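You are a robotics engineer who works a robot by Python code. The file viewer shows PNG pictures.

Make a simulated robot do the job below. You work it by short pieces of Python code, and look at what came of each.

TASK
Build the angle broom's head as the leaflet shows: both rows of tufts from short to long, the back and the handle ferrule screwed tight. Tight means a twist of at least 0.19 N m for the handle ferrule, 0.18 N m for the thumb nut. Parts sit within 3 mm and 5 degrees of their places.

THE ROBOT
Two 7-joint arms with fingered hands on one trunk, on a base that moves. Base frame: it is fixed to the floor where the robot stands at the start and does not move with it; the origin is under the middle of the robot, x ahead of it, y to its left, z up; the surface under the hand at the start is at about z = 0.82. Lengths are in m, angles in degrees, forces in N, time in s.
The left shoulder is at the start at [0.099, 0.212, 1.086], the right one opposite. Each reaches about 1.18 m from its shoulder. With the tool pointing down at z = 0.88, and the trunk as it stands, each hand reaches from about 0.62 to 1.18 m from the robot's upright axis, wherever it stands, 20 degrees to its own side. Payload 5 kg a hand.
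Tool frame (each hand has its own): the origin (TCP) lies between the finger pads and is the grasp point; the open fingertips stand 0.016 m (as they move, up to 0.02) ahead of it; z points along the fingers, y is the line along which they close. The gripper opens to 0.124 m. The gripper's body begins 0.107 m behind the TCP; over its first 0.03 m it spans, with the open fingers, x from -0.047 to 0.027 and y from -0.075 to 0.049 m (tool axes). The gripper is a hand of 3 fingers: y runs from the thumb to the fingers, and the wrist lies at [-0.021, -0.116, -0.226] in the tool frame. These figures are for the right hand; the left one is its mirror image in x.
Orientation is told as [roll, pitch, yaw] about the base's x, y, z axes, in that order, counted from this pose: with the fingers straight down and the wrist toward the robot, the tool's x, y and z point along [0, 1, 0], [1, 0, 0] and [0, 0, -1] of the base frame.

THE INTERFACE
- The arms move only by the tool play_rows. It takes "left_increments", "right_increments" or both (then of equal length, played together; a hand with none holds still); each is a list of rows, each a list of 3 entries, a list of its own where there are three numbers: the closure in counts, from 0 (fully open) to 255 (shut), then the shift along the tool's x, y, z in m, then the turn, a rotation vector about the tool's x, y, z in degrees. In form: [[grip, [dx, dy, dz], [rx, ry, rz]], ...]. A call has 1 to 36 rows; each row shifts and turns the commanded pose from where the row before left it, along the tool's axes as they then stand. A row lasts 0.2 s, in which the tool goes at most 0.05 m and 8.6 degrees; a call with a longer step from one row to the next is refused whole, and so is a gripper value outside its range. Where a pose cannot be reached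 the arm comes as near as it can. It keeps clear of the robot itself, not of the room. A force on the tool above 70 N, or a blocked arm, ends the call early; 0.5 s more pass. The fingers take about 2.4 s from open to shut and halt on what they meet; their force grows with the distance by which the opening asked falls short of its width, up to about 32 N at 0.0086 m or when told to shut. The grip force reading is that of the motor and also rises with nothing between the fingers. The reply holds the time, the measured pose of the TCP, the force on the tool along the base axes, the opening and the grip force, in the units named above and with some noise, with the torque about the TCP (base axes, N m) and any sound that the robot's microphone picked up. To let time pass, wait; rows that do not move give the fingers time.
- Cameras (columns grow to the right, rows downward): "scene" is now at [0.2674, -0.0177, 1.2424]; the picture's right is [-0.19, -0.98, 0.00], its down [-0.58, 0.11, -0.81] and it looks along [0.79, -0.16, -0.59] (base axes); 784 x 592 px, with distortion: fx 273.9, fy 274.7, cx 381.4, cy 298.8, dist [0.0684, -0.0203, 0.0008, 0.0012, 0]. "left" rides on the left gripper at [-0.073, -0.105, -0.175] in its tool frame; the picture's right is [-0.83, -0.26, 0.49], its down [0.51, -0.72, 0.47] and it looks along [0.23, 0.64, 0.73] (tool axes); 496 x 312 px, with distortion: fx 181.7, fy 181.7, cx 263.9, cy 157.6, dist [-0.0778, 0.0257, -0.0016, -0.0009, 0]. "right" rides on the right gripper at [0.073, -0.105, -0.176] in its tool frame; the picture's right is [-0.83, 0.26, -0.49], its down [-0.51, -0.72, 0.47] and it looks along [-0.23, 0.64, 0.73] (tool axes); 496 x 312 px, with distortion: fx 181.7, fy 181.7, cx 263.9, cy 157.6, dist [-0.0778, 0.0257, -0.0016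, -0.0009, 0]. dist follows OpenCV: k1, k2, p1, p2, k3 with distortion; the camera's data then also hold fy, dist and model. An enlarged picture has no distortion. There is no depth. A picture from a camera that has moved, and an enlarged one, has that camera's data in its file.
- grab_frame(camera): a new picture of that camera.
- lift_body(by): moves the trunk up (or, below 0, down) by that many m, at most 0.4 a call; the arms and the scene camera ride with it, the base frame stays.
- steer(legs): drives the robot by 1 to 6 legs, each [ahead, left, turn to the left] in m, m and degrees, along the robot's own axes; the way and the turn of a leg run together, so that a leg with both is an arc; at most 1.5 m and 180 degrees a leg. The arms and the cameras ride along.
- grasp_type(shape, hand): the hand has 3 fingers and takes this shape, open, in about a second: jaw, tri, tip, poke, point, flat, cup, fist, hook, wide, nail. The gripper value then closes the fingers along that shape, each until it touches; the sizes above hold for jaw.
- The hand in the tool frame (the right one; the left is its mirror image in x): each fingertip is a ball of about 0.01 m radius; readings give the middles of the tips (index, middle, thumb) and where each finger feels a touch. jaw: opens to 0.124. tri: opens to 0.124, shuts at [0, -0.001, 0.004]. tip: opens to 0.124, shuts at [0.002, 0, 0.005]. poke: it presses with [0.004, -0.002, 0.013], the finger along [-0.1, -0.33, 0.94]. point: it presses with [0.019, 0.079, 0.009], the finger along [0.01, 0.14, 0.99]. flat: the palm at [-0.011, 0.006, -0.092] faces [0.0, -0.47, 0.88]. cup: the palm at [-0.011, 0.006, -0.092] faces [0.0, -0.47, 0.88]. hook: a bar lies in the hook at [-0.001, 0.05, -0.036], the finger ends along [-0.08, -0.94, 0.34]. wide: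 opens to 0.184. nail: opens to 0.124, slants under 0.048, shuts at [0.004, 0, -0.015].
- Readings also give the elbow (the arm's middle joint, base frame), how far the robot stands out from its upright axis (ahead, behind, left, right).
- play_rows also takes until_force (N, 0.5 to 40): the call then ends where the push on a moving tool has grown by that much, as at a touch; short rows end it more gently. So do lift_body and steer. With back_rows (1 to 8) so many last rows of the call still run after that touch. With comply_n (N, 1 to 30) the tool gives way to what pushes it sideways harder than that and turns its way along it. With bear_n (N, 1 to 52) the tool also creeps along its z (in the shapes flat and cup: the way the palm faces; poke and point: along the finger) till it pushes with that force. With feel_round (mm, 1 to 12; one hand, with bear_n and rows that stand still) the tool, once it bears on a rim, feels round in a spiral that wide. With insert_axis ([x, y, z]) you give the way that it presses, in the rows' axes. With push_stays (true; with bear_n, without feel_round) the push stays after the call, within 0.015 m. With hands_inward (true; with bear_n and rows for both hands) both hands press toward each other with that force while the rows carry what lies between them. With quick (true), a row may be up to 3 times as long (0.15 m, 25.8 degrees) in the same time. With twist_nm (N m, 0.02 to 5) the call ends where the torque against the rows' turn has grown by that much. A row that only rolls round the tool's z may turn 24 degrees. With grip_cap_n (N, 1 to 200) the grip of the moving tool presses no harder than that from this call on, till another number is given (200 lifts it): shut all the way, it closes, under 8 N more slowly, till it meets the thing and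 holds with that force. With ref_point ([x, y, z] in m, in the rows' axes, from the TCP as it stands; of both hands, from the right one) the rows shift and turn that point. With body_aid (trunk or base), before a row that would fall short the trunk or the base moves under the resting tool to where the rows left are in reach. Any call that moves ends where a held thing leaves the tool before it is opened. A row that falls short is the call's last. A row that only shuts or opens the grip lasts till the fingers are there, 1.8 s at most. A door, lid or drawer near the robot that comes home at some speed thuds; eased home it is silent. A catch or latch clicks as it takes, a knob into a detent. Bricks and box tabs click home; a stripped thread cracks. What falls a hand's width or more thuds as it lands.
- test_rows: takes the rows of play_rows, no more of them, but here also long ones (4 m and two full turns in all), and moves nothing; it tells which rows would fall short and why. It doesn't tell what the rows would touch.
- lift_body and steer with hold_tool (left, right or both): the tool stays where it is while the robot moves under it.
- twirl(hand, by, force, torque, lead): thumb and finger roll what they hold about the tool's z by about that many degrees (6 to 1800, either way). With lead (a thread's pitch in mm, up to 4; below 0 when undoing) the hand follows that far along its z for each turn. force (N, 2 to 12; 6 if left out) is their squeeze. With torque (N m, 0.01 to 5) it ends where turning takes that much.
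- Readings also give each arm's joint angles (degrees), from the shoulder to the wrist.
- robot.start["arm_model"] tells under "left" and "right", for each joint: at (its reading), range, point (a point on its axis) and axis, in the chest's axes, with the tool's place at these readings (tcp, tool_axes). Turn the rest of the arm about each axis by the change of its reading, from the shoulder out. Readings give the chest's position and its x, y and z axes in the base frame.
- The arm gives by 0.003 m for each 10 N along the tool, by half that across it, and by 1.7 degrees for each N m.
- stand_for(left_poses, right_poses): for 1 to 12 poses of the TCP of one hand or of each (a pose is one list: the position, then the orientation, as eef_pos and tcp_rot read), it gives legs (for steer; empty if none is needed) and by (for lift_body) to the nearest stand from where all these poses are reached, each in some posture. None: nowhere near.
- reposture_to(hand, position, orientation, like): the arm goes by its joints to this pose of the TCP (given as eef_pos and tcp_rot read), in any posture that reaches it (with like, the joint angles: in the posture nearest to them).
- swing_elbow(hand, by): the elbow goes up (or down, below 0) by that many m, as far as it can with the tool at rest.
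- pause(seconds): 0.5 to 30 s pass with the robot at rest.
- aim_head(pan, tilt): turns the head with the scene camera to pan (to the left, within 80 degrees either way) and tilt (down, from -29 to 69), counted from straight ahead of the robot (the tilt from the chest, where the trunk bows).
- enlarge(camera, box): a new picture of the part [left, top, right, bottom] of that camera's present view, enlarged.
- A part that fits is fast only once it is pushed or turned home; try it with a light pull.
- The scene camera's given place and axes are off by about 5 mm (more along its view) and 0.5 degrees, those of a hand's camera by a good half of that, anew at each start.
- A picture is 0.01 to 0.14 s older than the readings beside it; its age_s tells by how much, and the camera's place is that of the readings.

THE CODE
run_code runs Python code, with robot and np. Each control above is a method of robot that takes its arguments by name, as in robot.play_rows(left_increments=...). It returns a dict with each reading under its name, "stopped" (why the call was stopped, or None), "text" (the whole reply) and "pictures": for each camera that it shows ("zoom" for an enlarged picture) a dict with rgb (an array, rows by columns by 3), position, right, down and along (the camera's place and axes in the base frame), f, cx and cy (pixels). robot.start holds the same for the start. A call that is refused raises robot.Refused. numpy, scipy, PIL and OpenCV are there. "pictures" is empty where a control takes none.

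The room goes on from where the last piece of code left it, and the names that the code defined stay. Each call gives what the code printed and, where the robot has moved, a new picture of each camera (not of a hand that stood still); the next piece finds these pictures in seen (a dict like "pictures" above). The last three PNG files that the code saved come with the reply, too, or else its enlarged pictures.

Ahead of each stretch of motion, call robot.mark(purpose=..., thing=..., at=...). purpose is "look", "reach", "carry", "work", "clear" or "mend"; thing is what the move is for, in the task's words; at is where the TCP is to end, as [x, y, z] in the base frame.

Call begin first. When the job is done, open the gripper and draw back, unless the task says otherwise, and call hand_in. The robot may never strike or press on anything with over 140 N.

Request:
begin()

```text
The code runs in /workdir/runs/start0.
t: 0.0
left_eef_pos: [0.7272, 0.1523, 1.2552]
left_tcp_rot: [0.0, 0.1, -0.1]
left_wrist_force: [0.0, 0.3, -0.7]
left_moment: [0.0, -0.01, -0.03]
left_grip_width: 0.1236
left_finger_force: 0.1
left_shape: jaw
left_fingertips: [[-0.0089, 0.0709, 0.004], [0.0162, 0.0714, 0.0053], [-0.0009, -0.073, 0.0021]]
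left_joint angles: [135.2, 35.7, -49.5, 99.9, 69.9, -115.2, 51.6]
left_elbow: [0.493, 0.4669, 1.1705]
right_eef_pos: [0.5621, -0.4086, 0.9776]
right_tcp_rot: [0.0, 0.0, -0.1]
right_wrist_force: [-0.3, 0.2, -0.1]
right_moment: [0.04, 0.03, -0.02]
right_grip_width: 0.1235
right_finger_force: 0.0
right_shape: jaw
right_fingertips: [[0.0086, 0.0715, 0.0026], [-0.0157, 0.0716, 0.0049], [-0.0008, -0.0723, 0.002]]
right_joint angles: [54.4, 116.7, -14.7, 134.2, 85.1, -47.7, 47.2]
right_elbow: [0.0676, -0.645, 1.2919]
trunk travel left (down, up): [-0.275, 0.288]
robot x, y, heading: [0.0015, -0.0014, 0.1]
stands out: [0.823, 0.297, 0.565, 0.739]
chest position: [0.0833, 0.0014, 1.0971]
chest axes: [[0.8069, 0.0002, -0.5906], [-0.0002, 1.0, 0.0001], [0.5906, 0.0, 0.8069]]
head pan, tilt: [-11.2, 35.9]
at 0 s; pictures: scene, right, left
```

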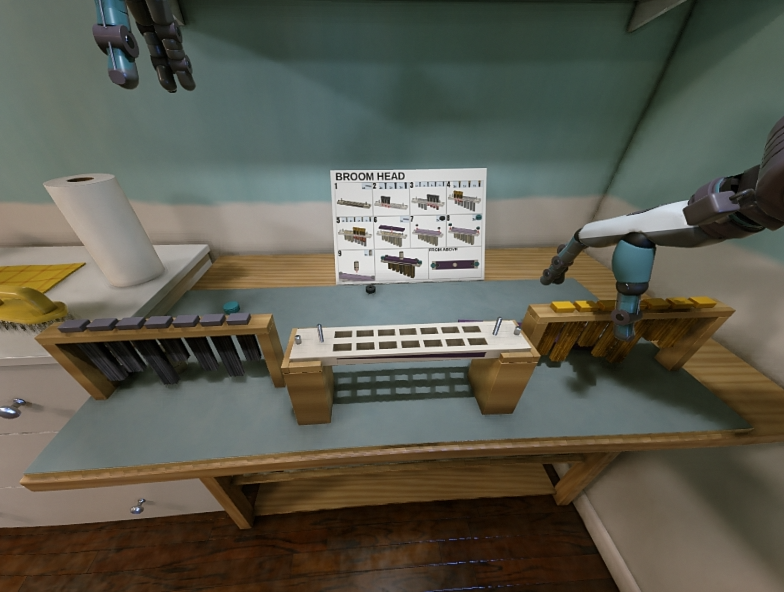

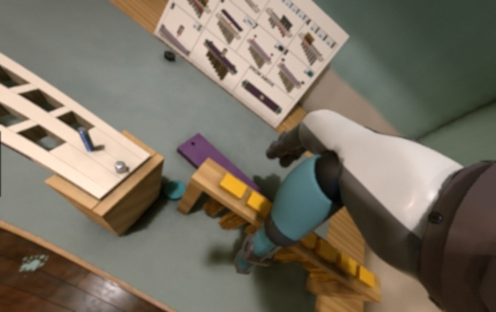

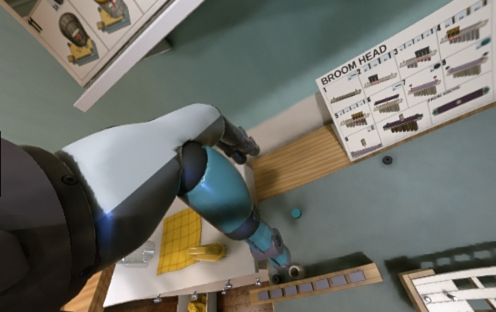

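```python
from PIL import Image
import cv2
print(robot.start.keys())
print({k:(v if k!='rgb' else v.shape) for k,v in robot.start['pictures']['scene'].items()})
z=robot.enlarge(camera='scene', box=[325,160,495,290])
print(z['text'])
print({k:(v if k!='rgb' else v.shape) for k,v in z['pictures']['zoom'].items()})
```

```text
dict_keys(['stopped', 'text', 't', 'left_eef_pos', 'left_tcp_rot', 'left_wrist_force', 'left_moment', 'left_grip_width', 'left_finger_force', 'left_shape', 'left_fingertips', 'left_joint angles', 'left_elbow', 'right_eef_pos', 'right_tcp_rot', 'right_wrist_force', 'right_moment', 'right_grip_width', 'right_finger_force', 'right_shape', 'right_fingertips', 'right_joint angles', 'right_elbow', 'trunk travel left (down, up)', 'robot x, y, heading', 'stands out', 'chest position', 'chest axes', 'head pan, tilt', 'pictures', 'arm_model'])
{'position': array([ 0.2674, -0.0177,  1.2424]), 'right': array([-0.1946, -0.9809,  0.    ]), 'down': array([-0.5756,  0.1142, -0.8097]), 'along': array([ 0.7942, -0.1576, -0.5868]), 'f': 273.9, 'cx': 381.4, 'cy': 298.8, 'fy': 274.7, 'dist': array([ 0.0684, -0.0203,  0.0008,  0.0012,  0.    ]), 'model': 'radial', 'age_s': 0.065, 'rgb': (592, 784, 3)}
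4.63 times; it has an f, cx and cy of its own
{'position': array([ 0.2674, -0.0177,  1.2424]), 'right': array([-0.1946, -0.9809,  0.    ]), 'down': array([-0.5756,  0.1142, -0.8097]), 'along': array([ 0.7942, -0.1576, -0.5868]), 'f': 1269.3, 'cx': 262.3, 'cy': 631.4, 'age_s': 0.065, 'rgb': (591, 784, 3)}
at 0 s; pictures: 002_zoom.png
```

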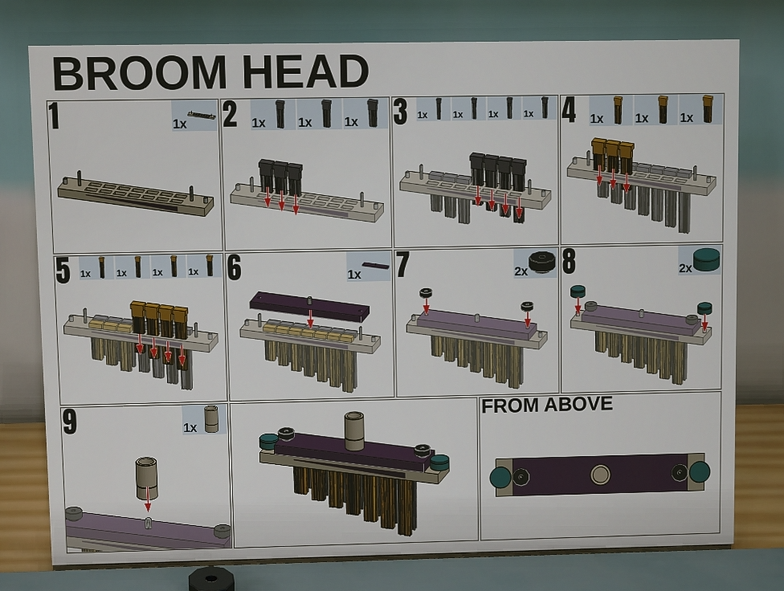

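```python
import os
def zoom(cam, box, name=None):
    z=robot.enlarge(camera=cam, box=list(box))
    p=z['pictures']['zoom']
    if name: Image.fromarray(p['rgb']).save(name)
    return p
a=zoom('scene',[330,178,412,252])
b=zoom('scene',[408,178,490,252])
c=zoom('scene',[335,240,490,285])
print(a['rgb'].shape)
```

```text
(591, 784, 3)
at 0 s; pictures: 003_zoom.png, 004_zoom.png, 005_zoom.png
```

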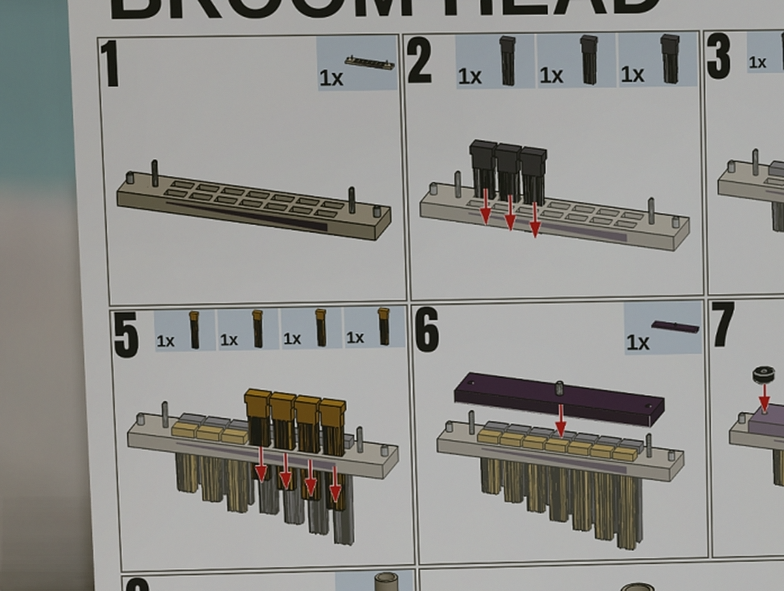

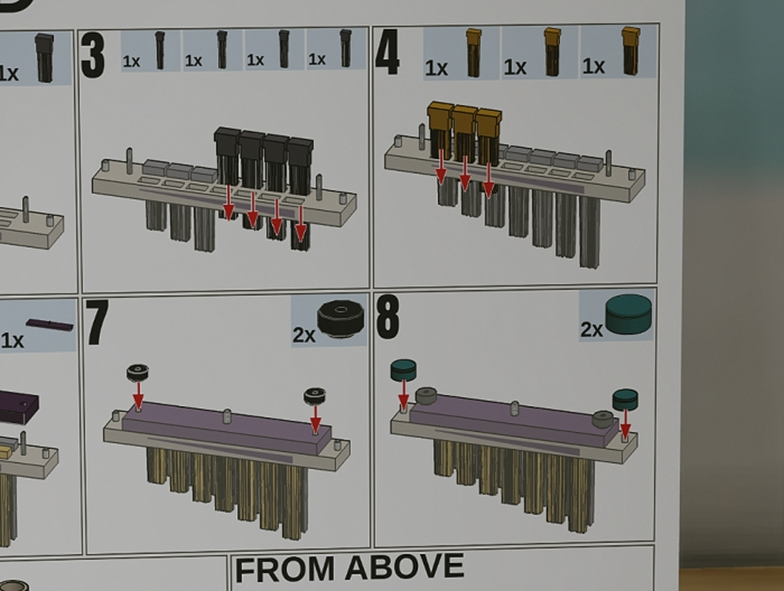

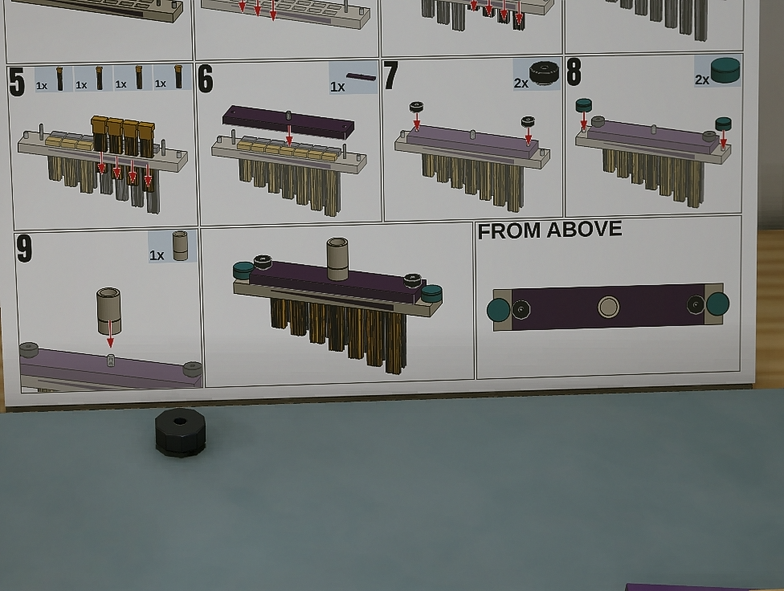

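```python
zj=zoom('scene',[275,270,555,440])
zl=zoom('scene',[30,280,295,420])
zr=zoom('scene',[515,260,755,400])
```

```text
at 0 s; pictures: 006_zoom.png, 007_zoom.png, 008_zoom.png
```

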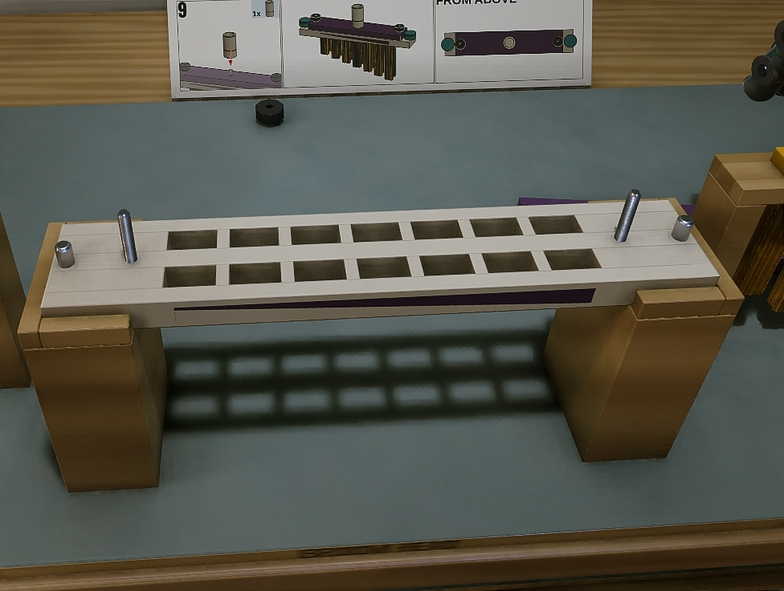

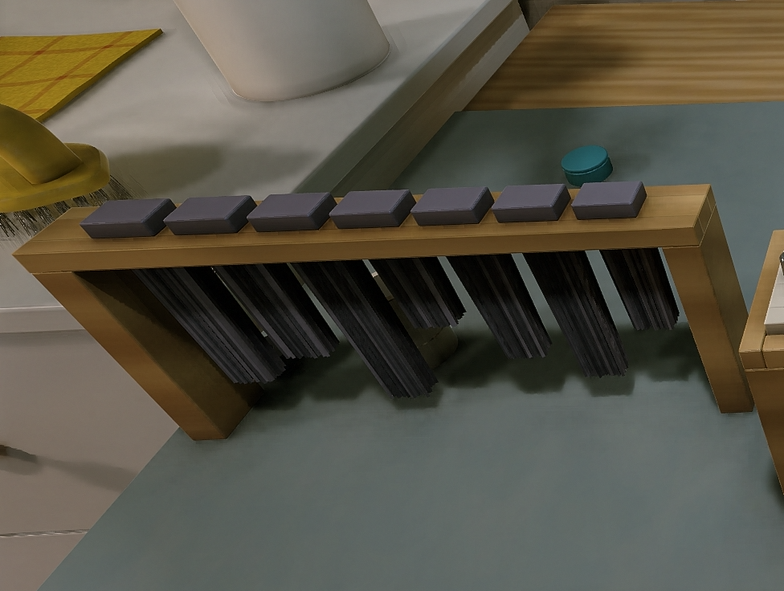

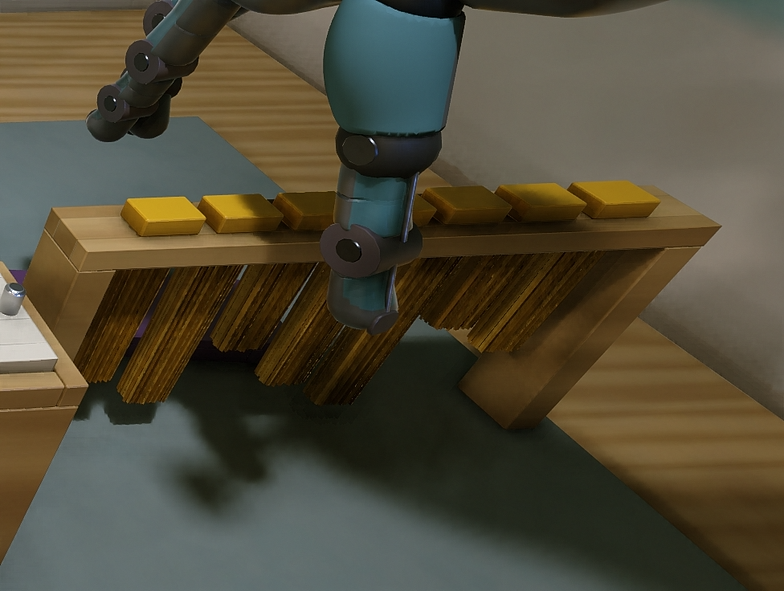

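```python
l1=zoom('left',[240,180,496,312])
r1=zoom('right',[120,100,400,312])
r2=zoom('right',[0,40,220,250])
for k in ['left','right']:
    print({kk:(v if kk!='rgb' else v.shape) for kk,v in robot.start['pictures'][k].items()})
print(robot.start['arm_model'])
```

```text
{'position': array([0.6225, 0.0764, 1.4324]), 'right': array([-0.2604, -0.8306, -0.4921]), 'down': array([-0.7227,  0.5057, -0.471 ]), 'along': array([ 0.6402,  0.233 , -0.732 ]), 'f': 181.7, 'cx': 263.9, 'cy': 157.6, 'fy': 181.7, 'dist': array([-0.0778,  0.0257, -0.0016, -0.0009,  0.    ]), 'model': 'radial', 'age_s': 0.069, 'rgb': (312, 496, 3)}
{'position': array([ 0.456 , -0.3357,  1.1523]), 'right': array([ 0.261 , -0.8301,  0.4927]), 'down': array([-0.7216, -0.5068, -0.4717]), 'along': array([ 0.6412, -0.2325, -0.7313]), 'f': 181.7, 'cx': 263.9, 'cy': 157.6, 'fy': 181.7, 'dist': array([-0.0778,  0.0257, -0.0016, -0.0009,  0.    ]), 'model': 'radial', 'age_s': 0.083, 'rgb': (312, 496, 3)}
{'left': {'at': [135.22, 35.74, -49.54, 99.91, 69.88, -115.17, 51.57], 'range': [[-66.0, 170.0], [-23.0, 147.0], [-147.0, 147.0], [2.0, 144.0], [-164.0, 164.0], [-115.0, 115.0], [-172.0, 172.0]], 'point': [[0.0194, 0.1281, -0.0004], [0.0194, 0.2118, -0.0004], [0.1014, 0.2957, 0.0824], [0.2874, 0.4691, 0.3032], [0.2722, 0.3858, 0.4218], [0.1988, 0.1729, 0.6205], [0.2515, 0.1729, 0.6046]], 'axis': [[-0.0001, -1.0, 0.0001], [-0.7103, 0.0001, 0.7039], [-0.5713, -0.5842, -0.5765], [0.8072, -0.5267, -0.2663], [0.2443, 0.7089, -0.6617], [-0.2267, -0.6217, -0.7497], [-0.9572, 0.0001, 0.2894]], 'slides': [False, False, False, False, False, False, False], 'tcp': [0.4254, 0.1515, 0.5069], 'tool_axes': [[0.0, 1.0, -0.0003], [0.8072, 0.0001, 0.5903], [0.5903, -0.0002, -0.8072]]}, 'right': {'at': [54.39, 116.65, -14.68, 134.24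, 85.13, -47.7, 47.17], 'range': [[-66.0, 170.0], [-23.0, 147.0], [-147.0, 147.0], [2.0, 144.0], [-164.0, 164.0], [-115.0, 115.0], [-172.0, 172.0]], 'point': [[0.0194, -0.1278, -0.0004], [0.0194, -0.2116, -0.0003], [-0.033, -0.3399, 0.0371], [-0.1284, -0.6432, 0.1481], [-0.0075, -0.5925, 0.2118], [0.2297, -0.4297, 0.298], [0.2823, -0.4297, 0.2821]], 'axis': [[-0.0001, -1.0, 0.0001], [-0.5817, 0.0, -0.8134], [-0.3649, -0.8937, 0.261], [-0.5558, 0.4341, 0.709], [0.7897, 0.5421, 0.2872], [0.2116, -0.6801, 0.702], [0.9574, -0.0003, -0.2888]], 'slides': [False, False, False, False, False, False, False], 'tcp': [0.4563, -0.4084, 0.1845], 'tool_axes': [[0.0003, 1.0, 0.0002], [0.8068, -0.0004, 0.5908], [0.5908, -0.0001, -0.8068]]}}
at 0 s; pictures: 009_zoom.png, 010_zoom.png, 011_zoom.png
```

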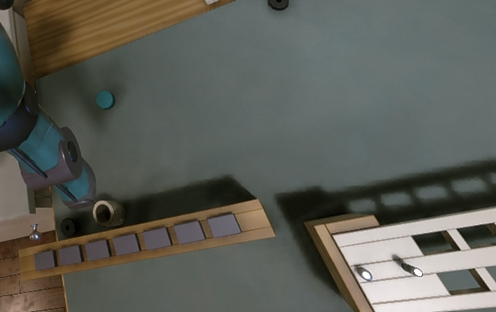

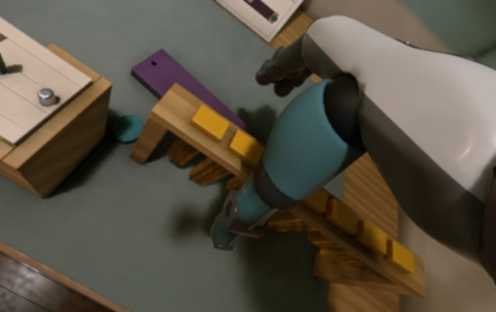

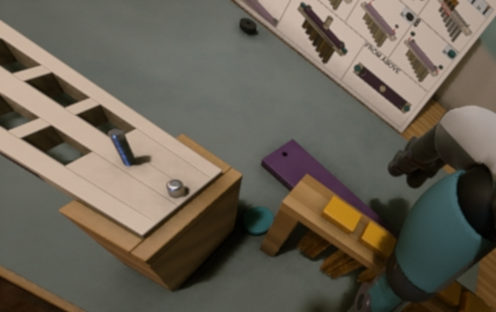

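```python
from scipy.spatial.transform import Rotation as Rot
np.set_printoptions(precision=4, suppress=True, linewidth=160)
def ray(p,u,v):
    fy=p.get('fy',p['f'])
    if 'dist' in p:
        K=np.array([[p['f'],0,p['cx']],[0,fy,p['cy']],[0,0,1]])
        xy=cv2.undistortPointsIter(np.array([[[u,v]]],float),K,np.array(p['dist'],float),None,None,(cv2.TERM_CRITERIA_COUNT|cv2.TERM_CRITERIA_EPS,50,1e-9))[0,0]
    else:
        xy=[(u-p['cx'])/p['f'],(v-p['cy'])/fy]
    d=xy[0]*np.array(p['right'])+xy[1]*np.array(p['down'])+np.array(p['along'])
    return np.array(p['position'],float), d/np.linalg.norm(d)
def onz(p,u,v,z):
    o,d=ray(p,u,v); return o+d*(z-o[2])/d[2]
def onplane(p,u,v,p0,n):
    o,d=ray(p,u,v); n=np.array(n,float); return o+d*((np.array(p0)-o)@n)/(d@n)
def proj(p,X):
    X=np.atleast_2d(np.array(X,float))-np.array(p['position'])
    c=np.stack([X@np.array(p['right']),X@np.array(p['down']),X@np.array(p['along'])],1)
    x=c[:,0]/c[:,2]; y=c[:,1]/c[:,2]
    if 'dist' in p:
        k1,k2,p1,p2,k3=p['dist']; r2=x*x+y*y; s=1+k1*r2+k2*r2**2+k3*r2**3
        x,y=x*s+2*p1*x*y+p2*(r2+2*x*x), y*s+p1*(r2+2*y*y)+2*p2*x*y
    return np.stack([p['f']*x+p['cx'],p.get('fy',p['f'])*y+p['cy']],1)
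def tri(obs):
    A=np.zeros((3,3)); b=np.zeros(3); rs=[]
    for p,u,v in obs:
        o,d=ray(p,u,v); M=np.eye(3)-np.outer(d,d); A+=M; b+=M@o; rs.append((o,d))
    X=np.linalg.solve(A,b)
    return X,[round(float(np.linalg.norm(np.cross(X-o,d))),4) for o,d in rs]
def up(p,name,s=2,box=None,grid=None,marks=None):
    im=p['rgb']
    x0=y0=0
    if box: x0,y0,x1,y1=box; im=im[y0:y1,x0:x1]
    im=cv2.resize(im,None,fx=s,fy=s,interpolation=cv2.INTER_CUBIC).copy()
    if grid:
        for x in range((x0//grid+1)*grid,x0+im.shape[1]//s,grid):
            X=int((x-x0+.5)*s); cv2.line(im,(X,0),(X,8),(255,0,0),1); cv2.putText(im,str(x),(X-12,20),0,0.4,(255,60,60),1)
        for y in range((y0//grid+1)*grid,y0+im.shape[0]//s,grid):
            Y=int((y-y0+.5)*s); cv2.line(im,(0,Y),(8,Y),(255,0,0),1); cv2.putText(im,str(y),(10,Y+4),0,0.4,(255,60,60),1)
    if marks is not None:
        for u,v in marks:
            cv2.drawMarker(im,(int(round((u-x0+.5)*s-.5)),int(round((v-y0+.5)*s-.5))),(255,0,0),cv2.MARKER_CROSS,7,1)
    Image.fromarray(im).save(name)
# sharp enlargements
zjl=zoom('scene',[280,300,410,398])
zjr=zoom('scene',[410,295,540,393])
lj=zoom('left',[400,260,490,312])
rj=zoom('right',[20,85,170,205])
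```

```text
at 0 s; pictures: 013_zoom.png, 014_zoom.png, 015_zoom.png
```

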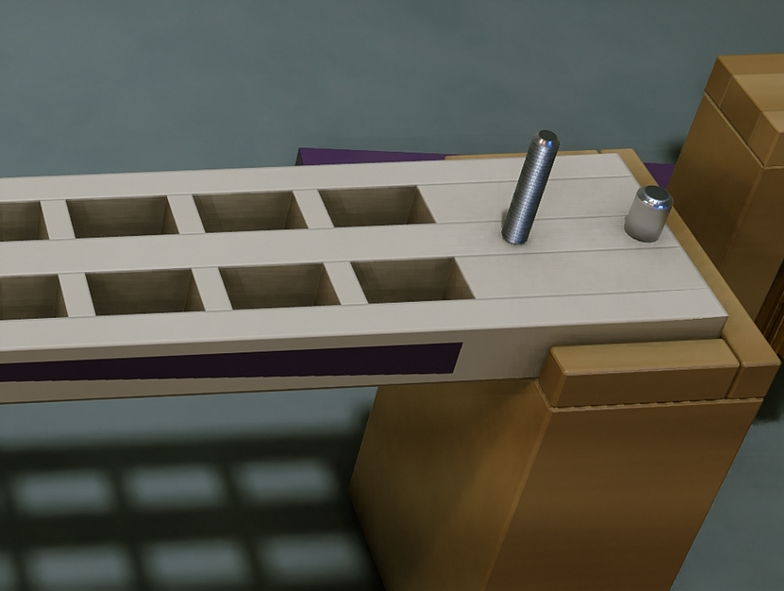

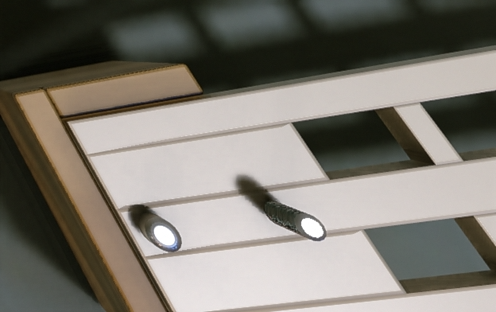

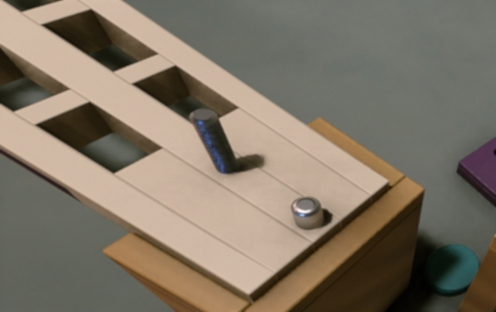

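```python
up(zjl,'a.png',2,grid=50)
up(zjr,'b.png',2,grid=50)
up(rj,'c.png',3,grid=50)
```

```text
at 0 s; pictures: a.png, b.png, c.png
```

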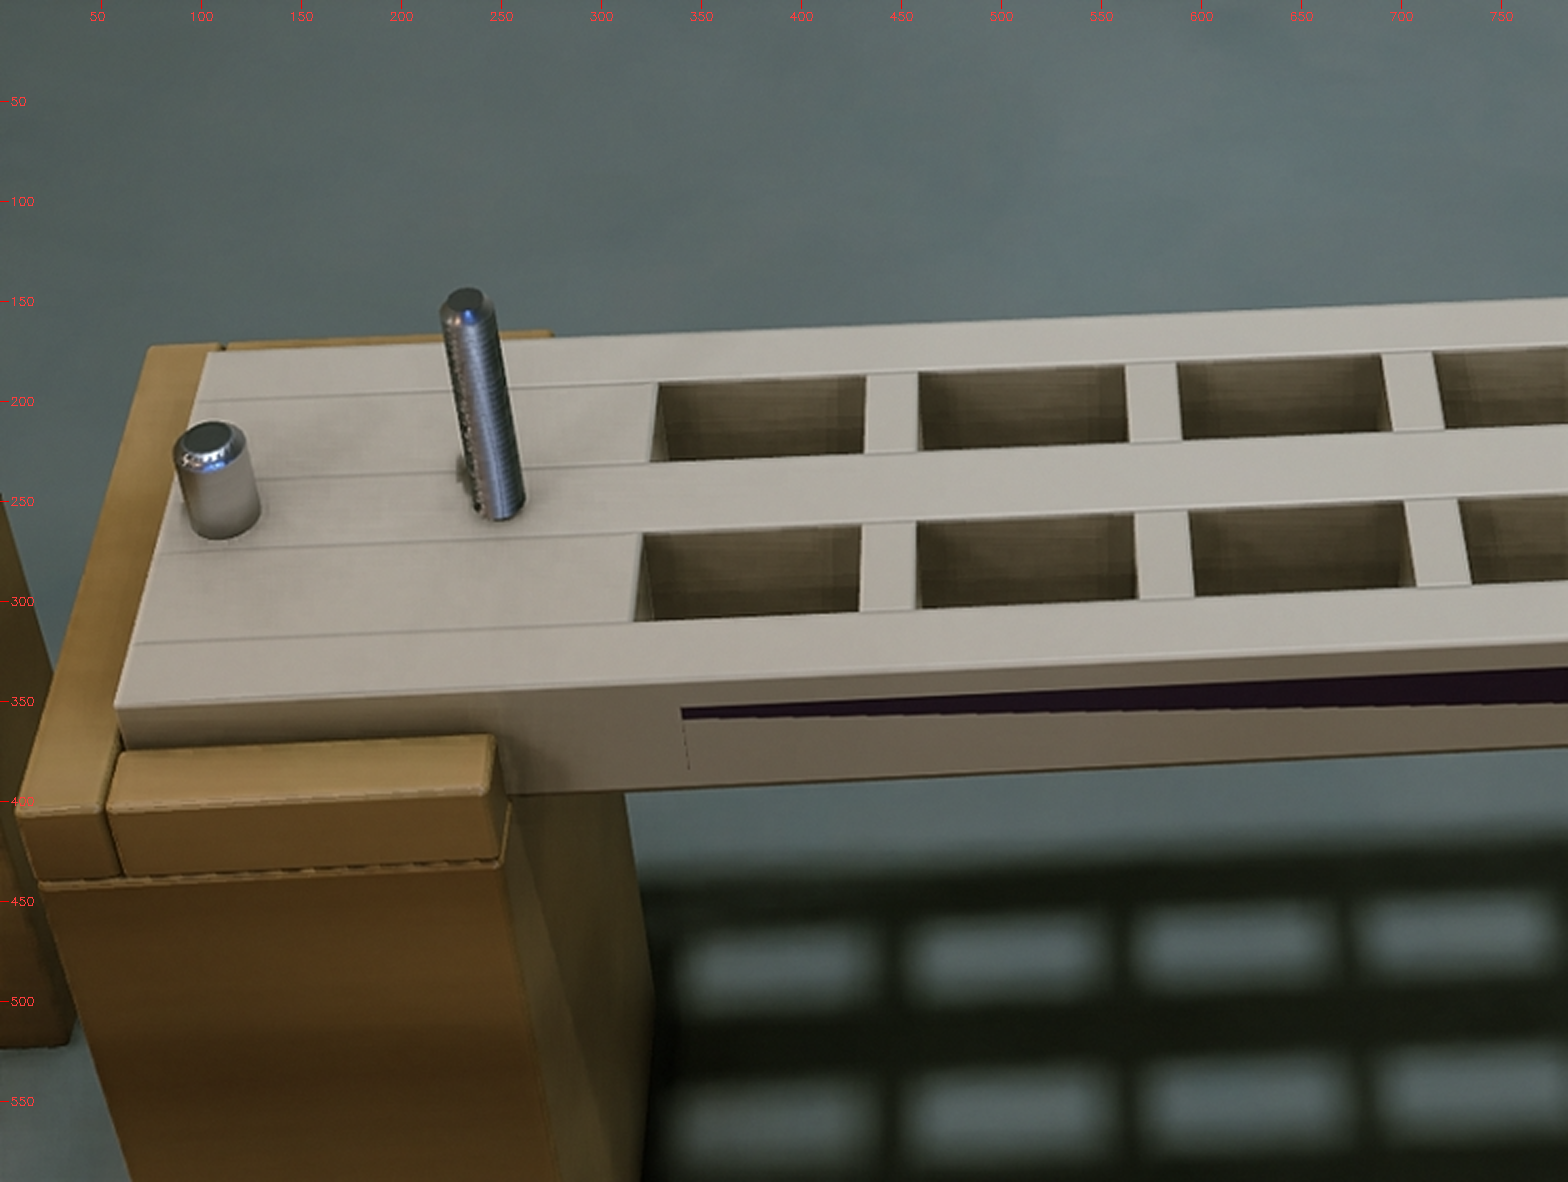

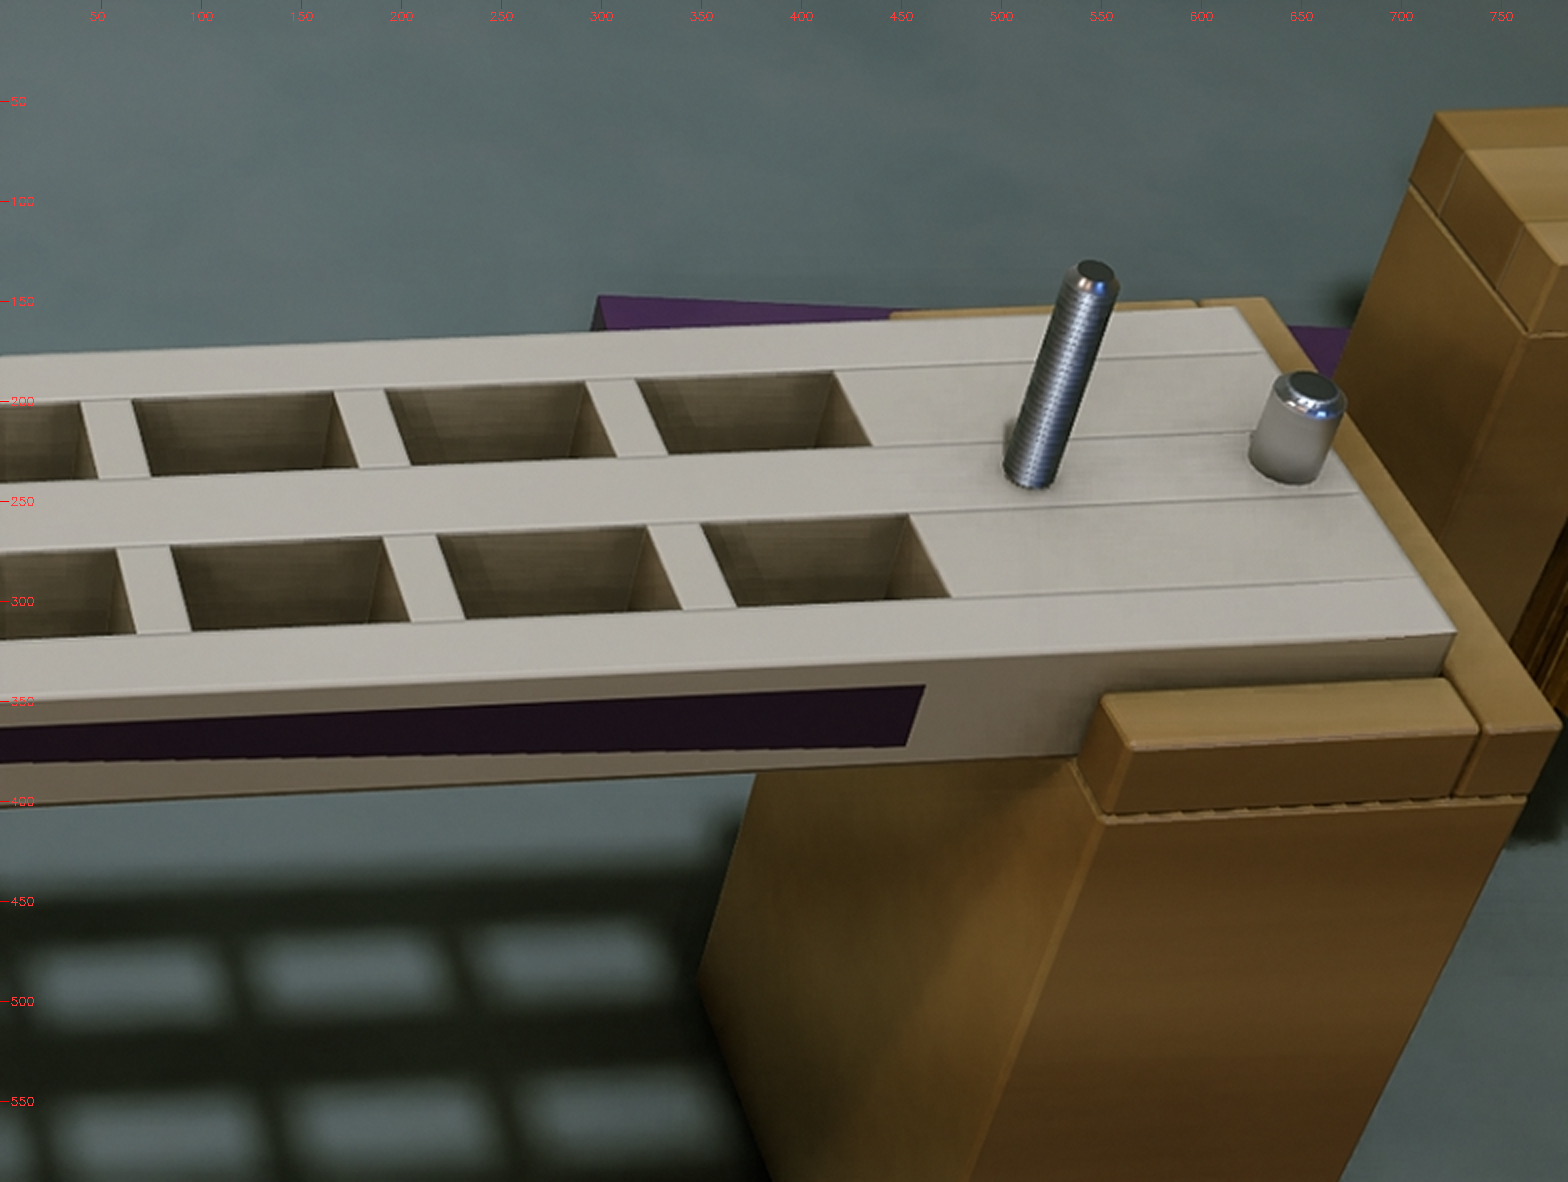

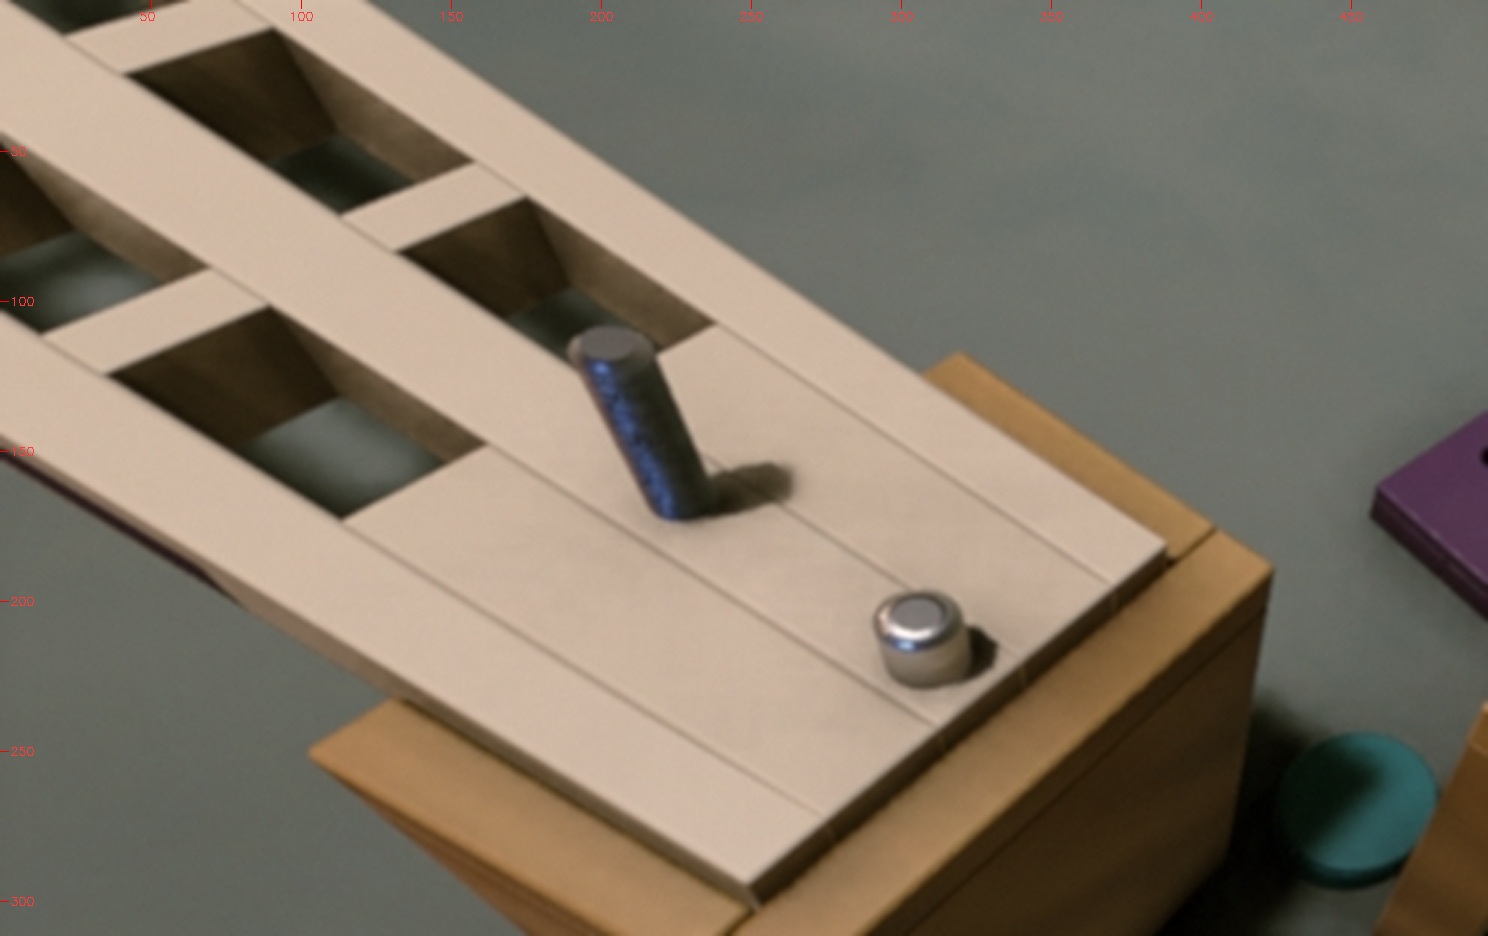

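```python
def D(p,x,y,s,x0=0,y0=0): return (p,(x+.5)/s-.5+x0,(y+.5)/s-.5+y0)
pairsR={'near corner':((1455,631),(751,885)),'far corner':((1234,307),(1166,545)),'stud top':((1094,270),(608,343)),'peg top':((1310,384),(917,612)),
 'N7 near right':((950,597),(343,519)),'N7 far right':((909,514),(487,443)),'N7 near left':((738,607),(105,374)),'N7 far left':((701,523),(270,305)),
 'F7 far right':((834,370),(718,322)),'F7 far left':((636,379),(527,196)),'F7 near left':((668,456),(395,251)),'F6 far left':((385,389),(273,27)),'F6 near left':((411,465),(124,75))}
for k,(a,b) in pairsR.items():
    print(k,*tri([D(zjr,*a,2),D(rj,*b,3)]))
pairsL={'far corner':((208,352),(68,122)),'stud top':((466,299),(311.5,228)),'peg top':((208,435),(164.5,235.5)),'F1 far left':((658,382),(293,123)),'F1 near left':((651,462),(329,179)),'N1 far left':((642,534),(364,230)),'N1 near left':((633,622),(406,292)),'F1 far right':((866,375),(393,106))}
for k,(a,b) in pairsL.items():
    print(k,*tri([D(zjl,*a,2),D(lj,*b,1)]))
```

```text
near corner [ 0.4901 -0.2718  0.9637] [0.0027, 0.0027]
far corner [ 0.5465 -0.2789  0.9635] [0.0026, 0.0026]
stud top [ 0.5232 -0.2368  0.9954] [0.0026, 0.0026]
peg top [ 0.5193 -0.268   0.9762] [0.0026, 0.0026]
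N7 near right [ 0.5061 -0.2174  0.9639] [0.0025, 0.0025]
N7 far right [ 0.5194 -0.2192  0.964 ] [0.0025, 0.0025]
N7 near left [ 0.5092 -0.1926  0.9639] [0.0026, 0.0026]
N7 far left [ 0.5228 -0.1944  0.9639] [0.0026, 0.0026]
F7 far right [ 0.5449 -0.2225  0.964 ] [0.0025, 0.0025]
F7 far left [ 0.5481 -0.1975  0.9638] [0.0025, 0.0025]
F7 near left [ 0.5345 -0.1956  0.9637] [0.0025, 0.0025]
F6 far left [ 0.5522 -0.1661  0.964 ] [0.0026, 0.0026]
F6 near left [ 0.5387 -0.1644  0.9638] [0.0027, 0.0027]
far corner [0.5894 0.0416 0.9685] [0.0033, 0.0033]
stud top [0.5568 0.0072 0.9993] [0.0031, 0.0031]
peg top [0.5605 0.0382 0.9809] [0.0032, 0.0032]
F1 far left [ 0.5739 -0.0121  0.9682] [0.0034, 0.0034]
F1 near left [ 0.5605 -0.0103  0.9678] [0.0033, 0.0033]
N1 far left [ 0.5488 -0.0088  0.9678] [0.0034, 0.0034]
N1 near left [ 0.5354 -0.0071  0.9677] [0.0035, 0.0035]
F1 far right [ 0.5712 -0.037   0.9674] [0.0034, 0.0034]
at 0 s; pictures: none, as the robot has not moved
```

```python
zl1=zoom('scene',[35,300,175,405])
zl2=zoom('scene',[155,295,290,397])
ll=zoom('left',[245,255,385,312])
up(zl1,'a.png',2,grid=50)
up(zl2,'b.png',2,grid=50)
up(ll,'c.png',3,grid=50)
```

```text
at 0 s; pictures: a.png, b.png, c.png
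```

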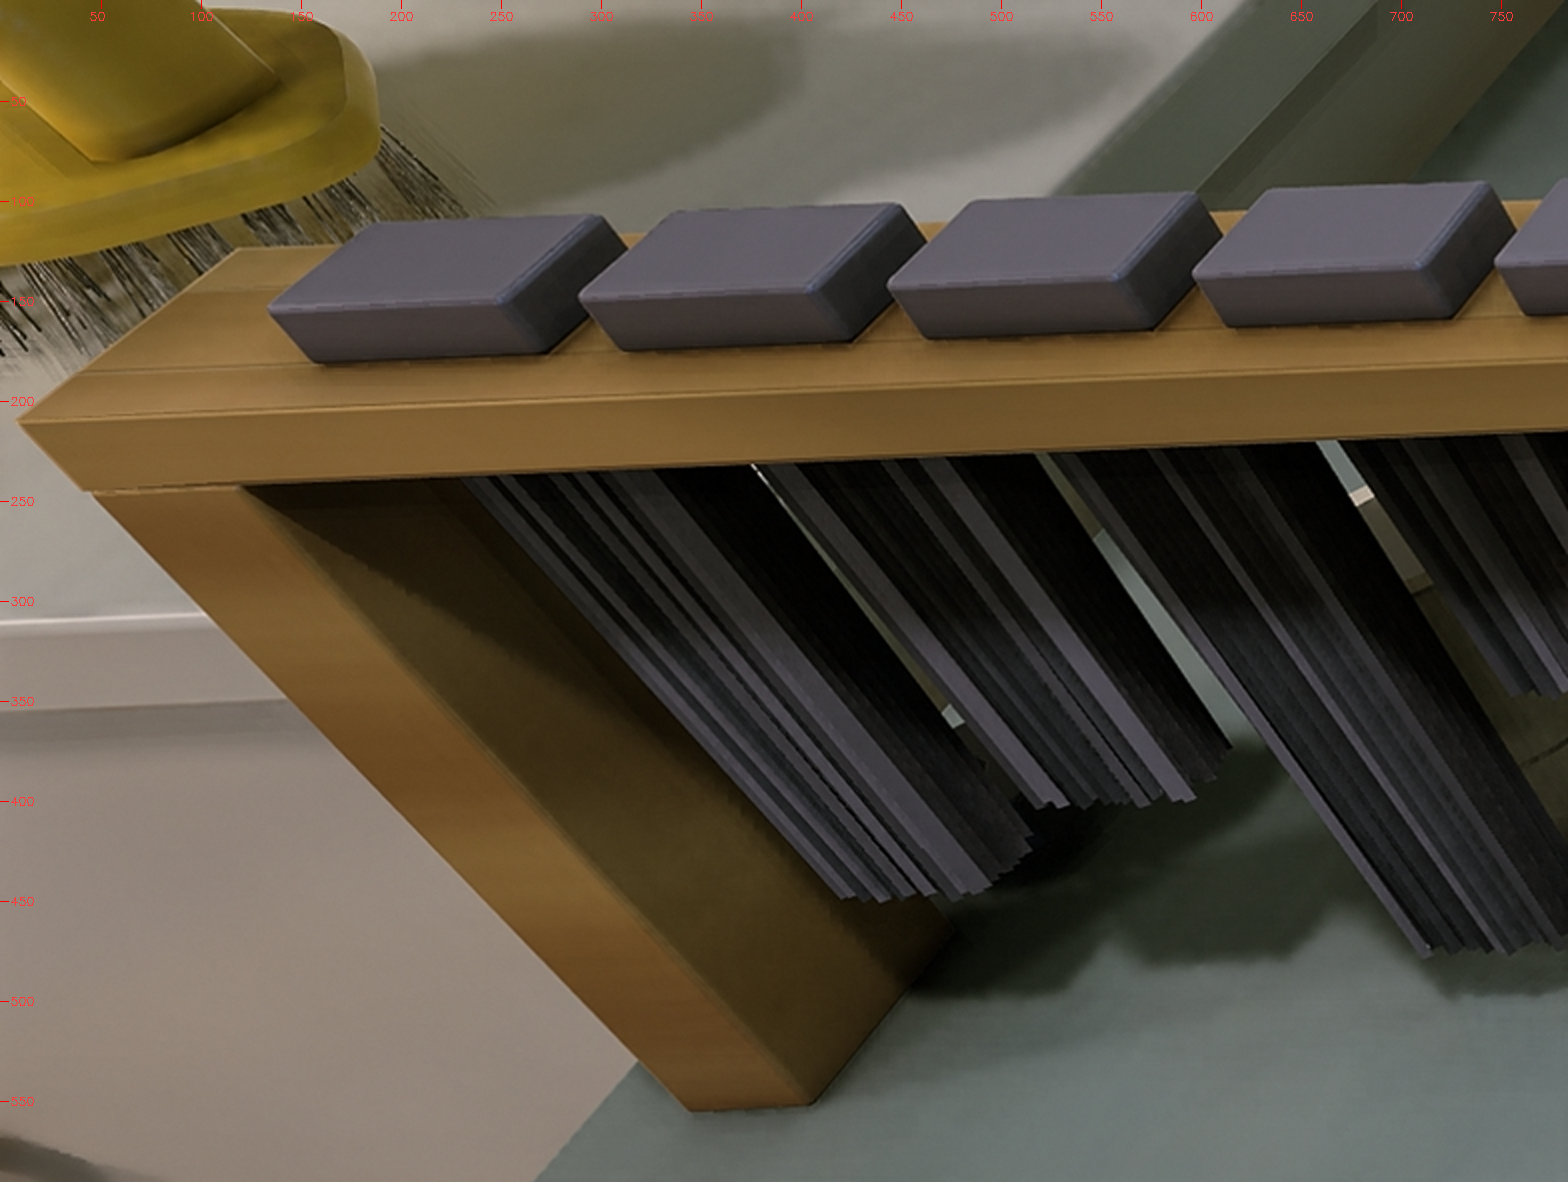

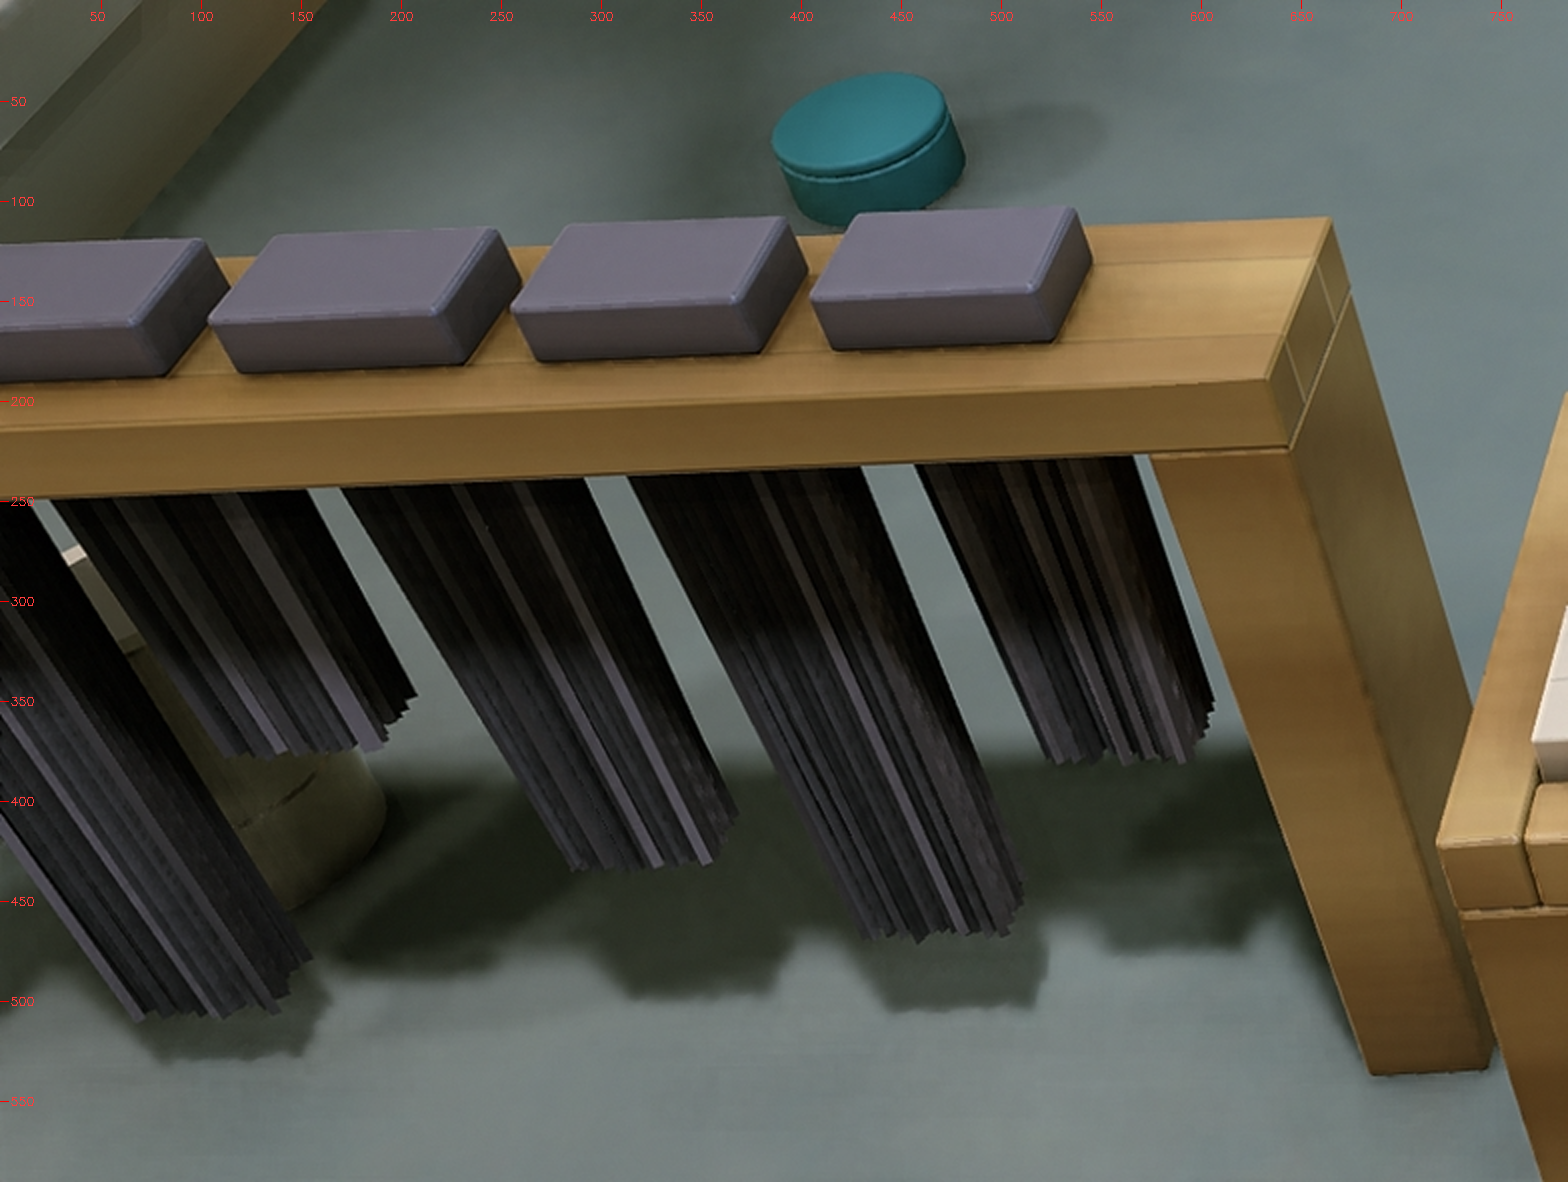

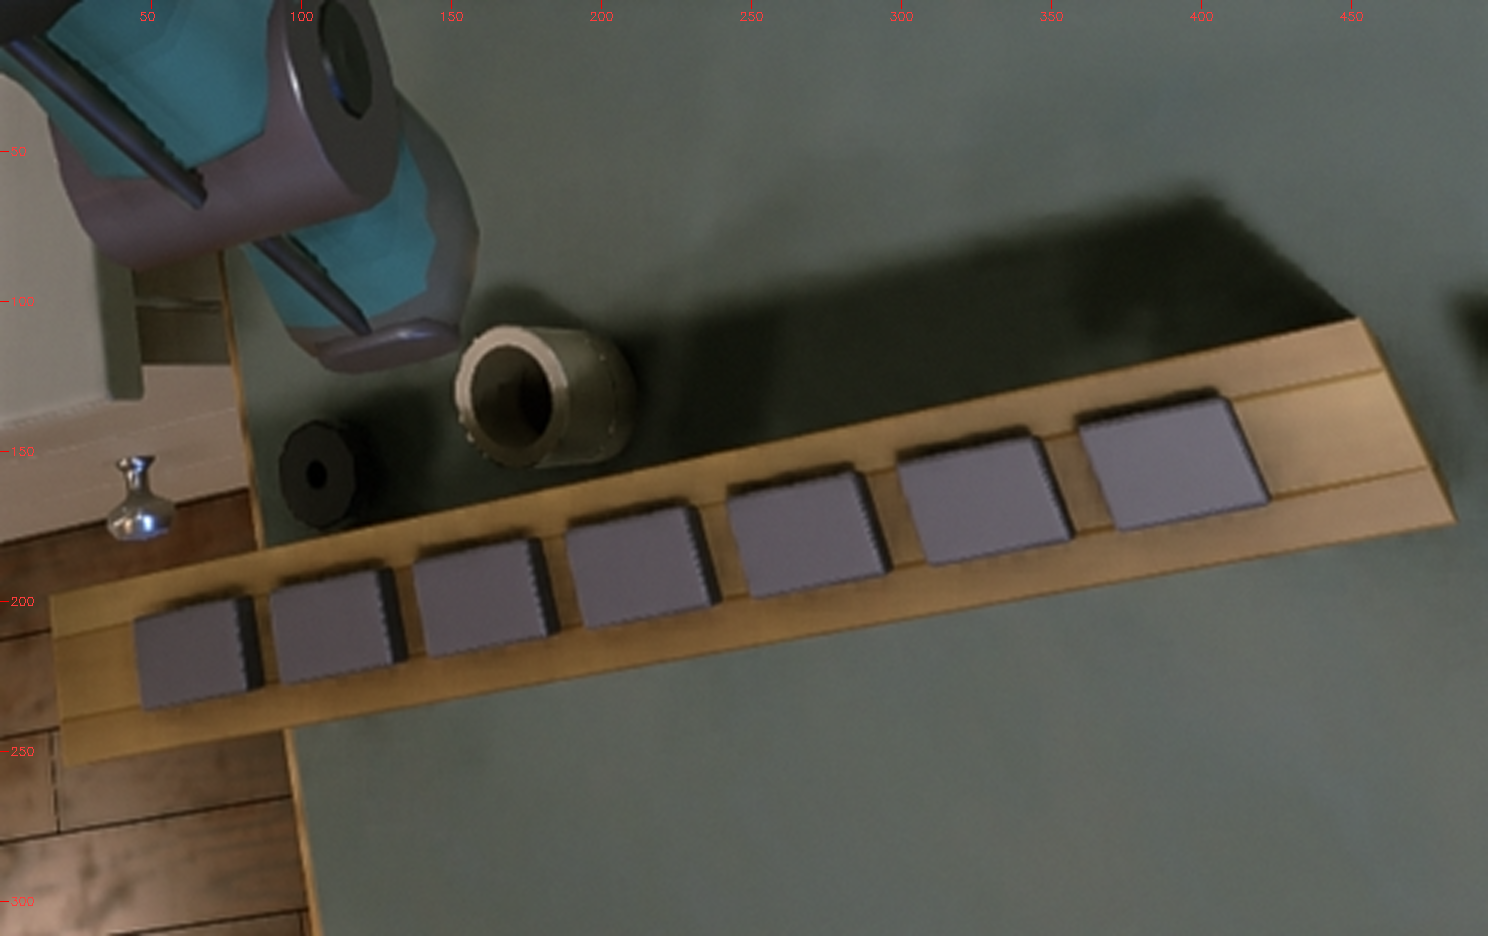

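```python
zr1=zoom('scene',[520,285,650,383])
zr2=zoom('scene',[615,280,745,378])
rr=zoom('right',[160,115,310,235])
up(zr1,'a.png',2,grid=50)
up(zr2,'b.png',2,grid=50)
up(rr,'c.png',3,grid=50)
```

```text
at 0 s; pictures: a.png, b.png, c.png
```

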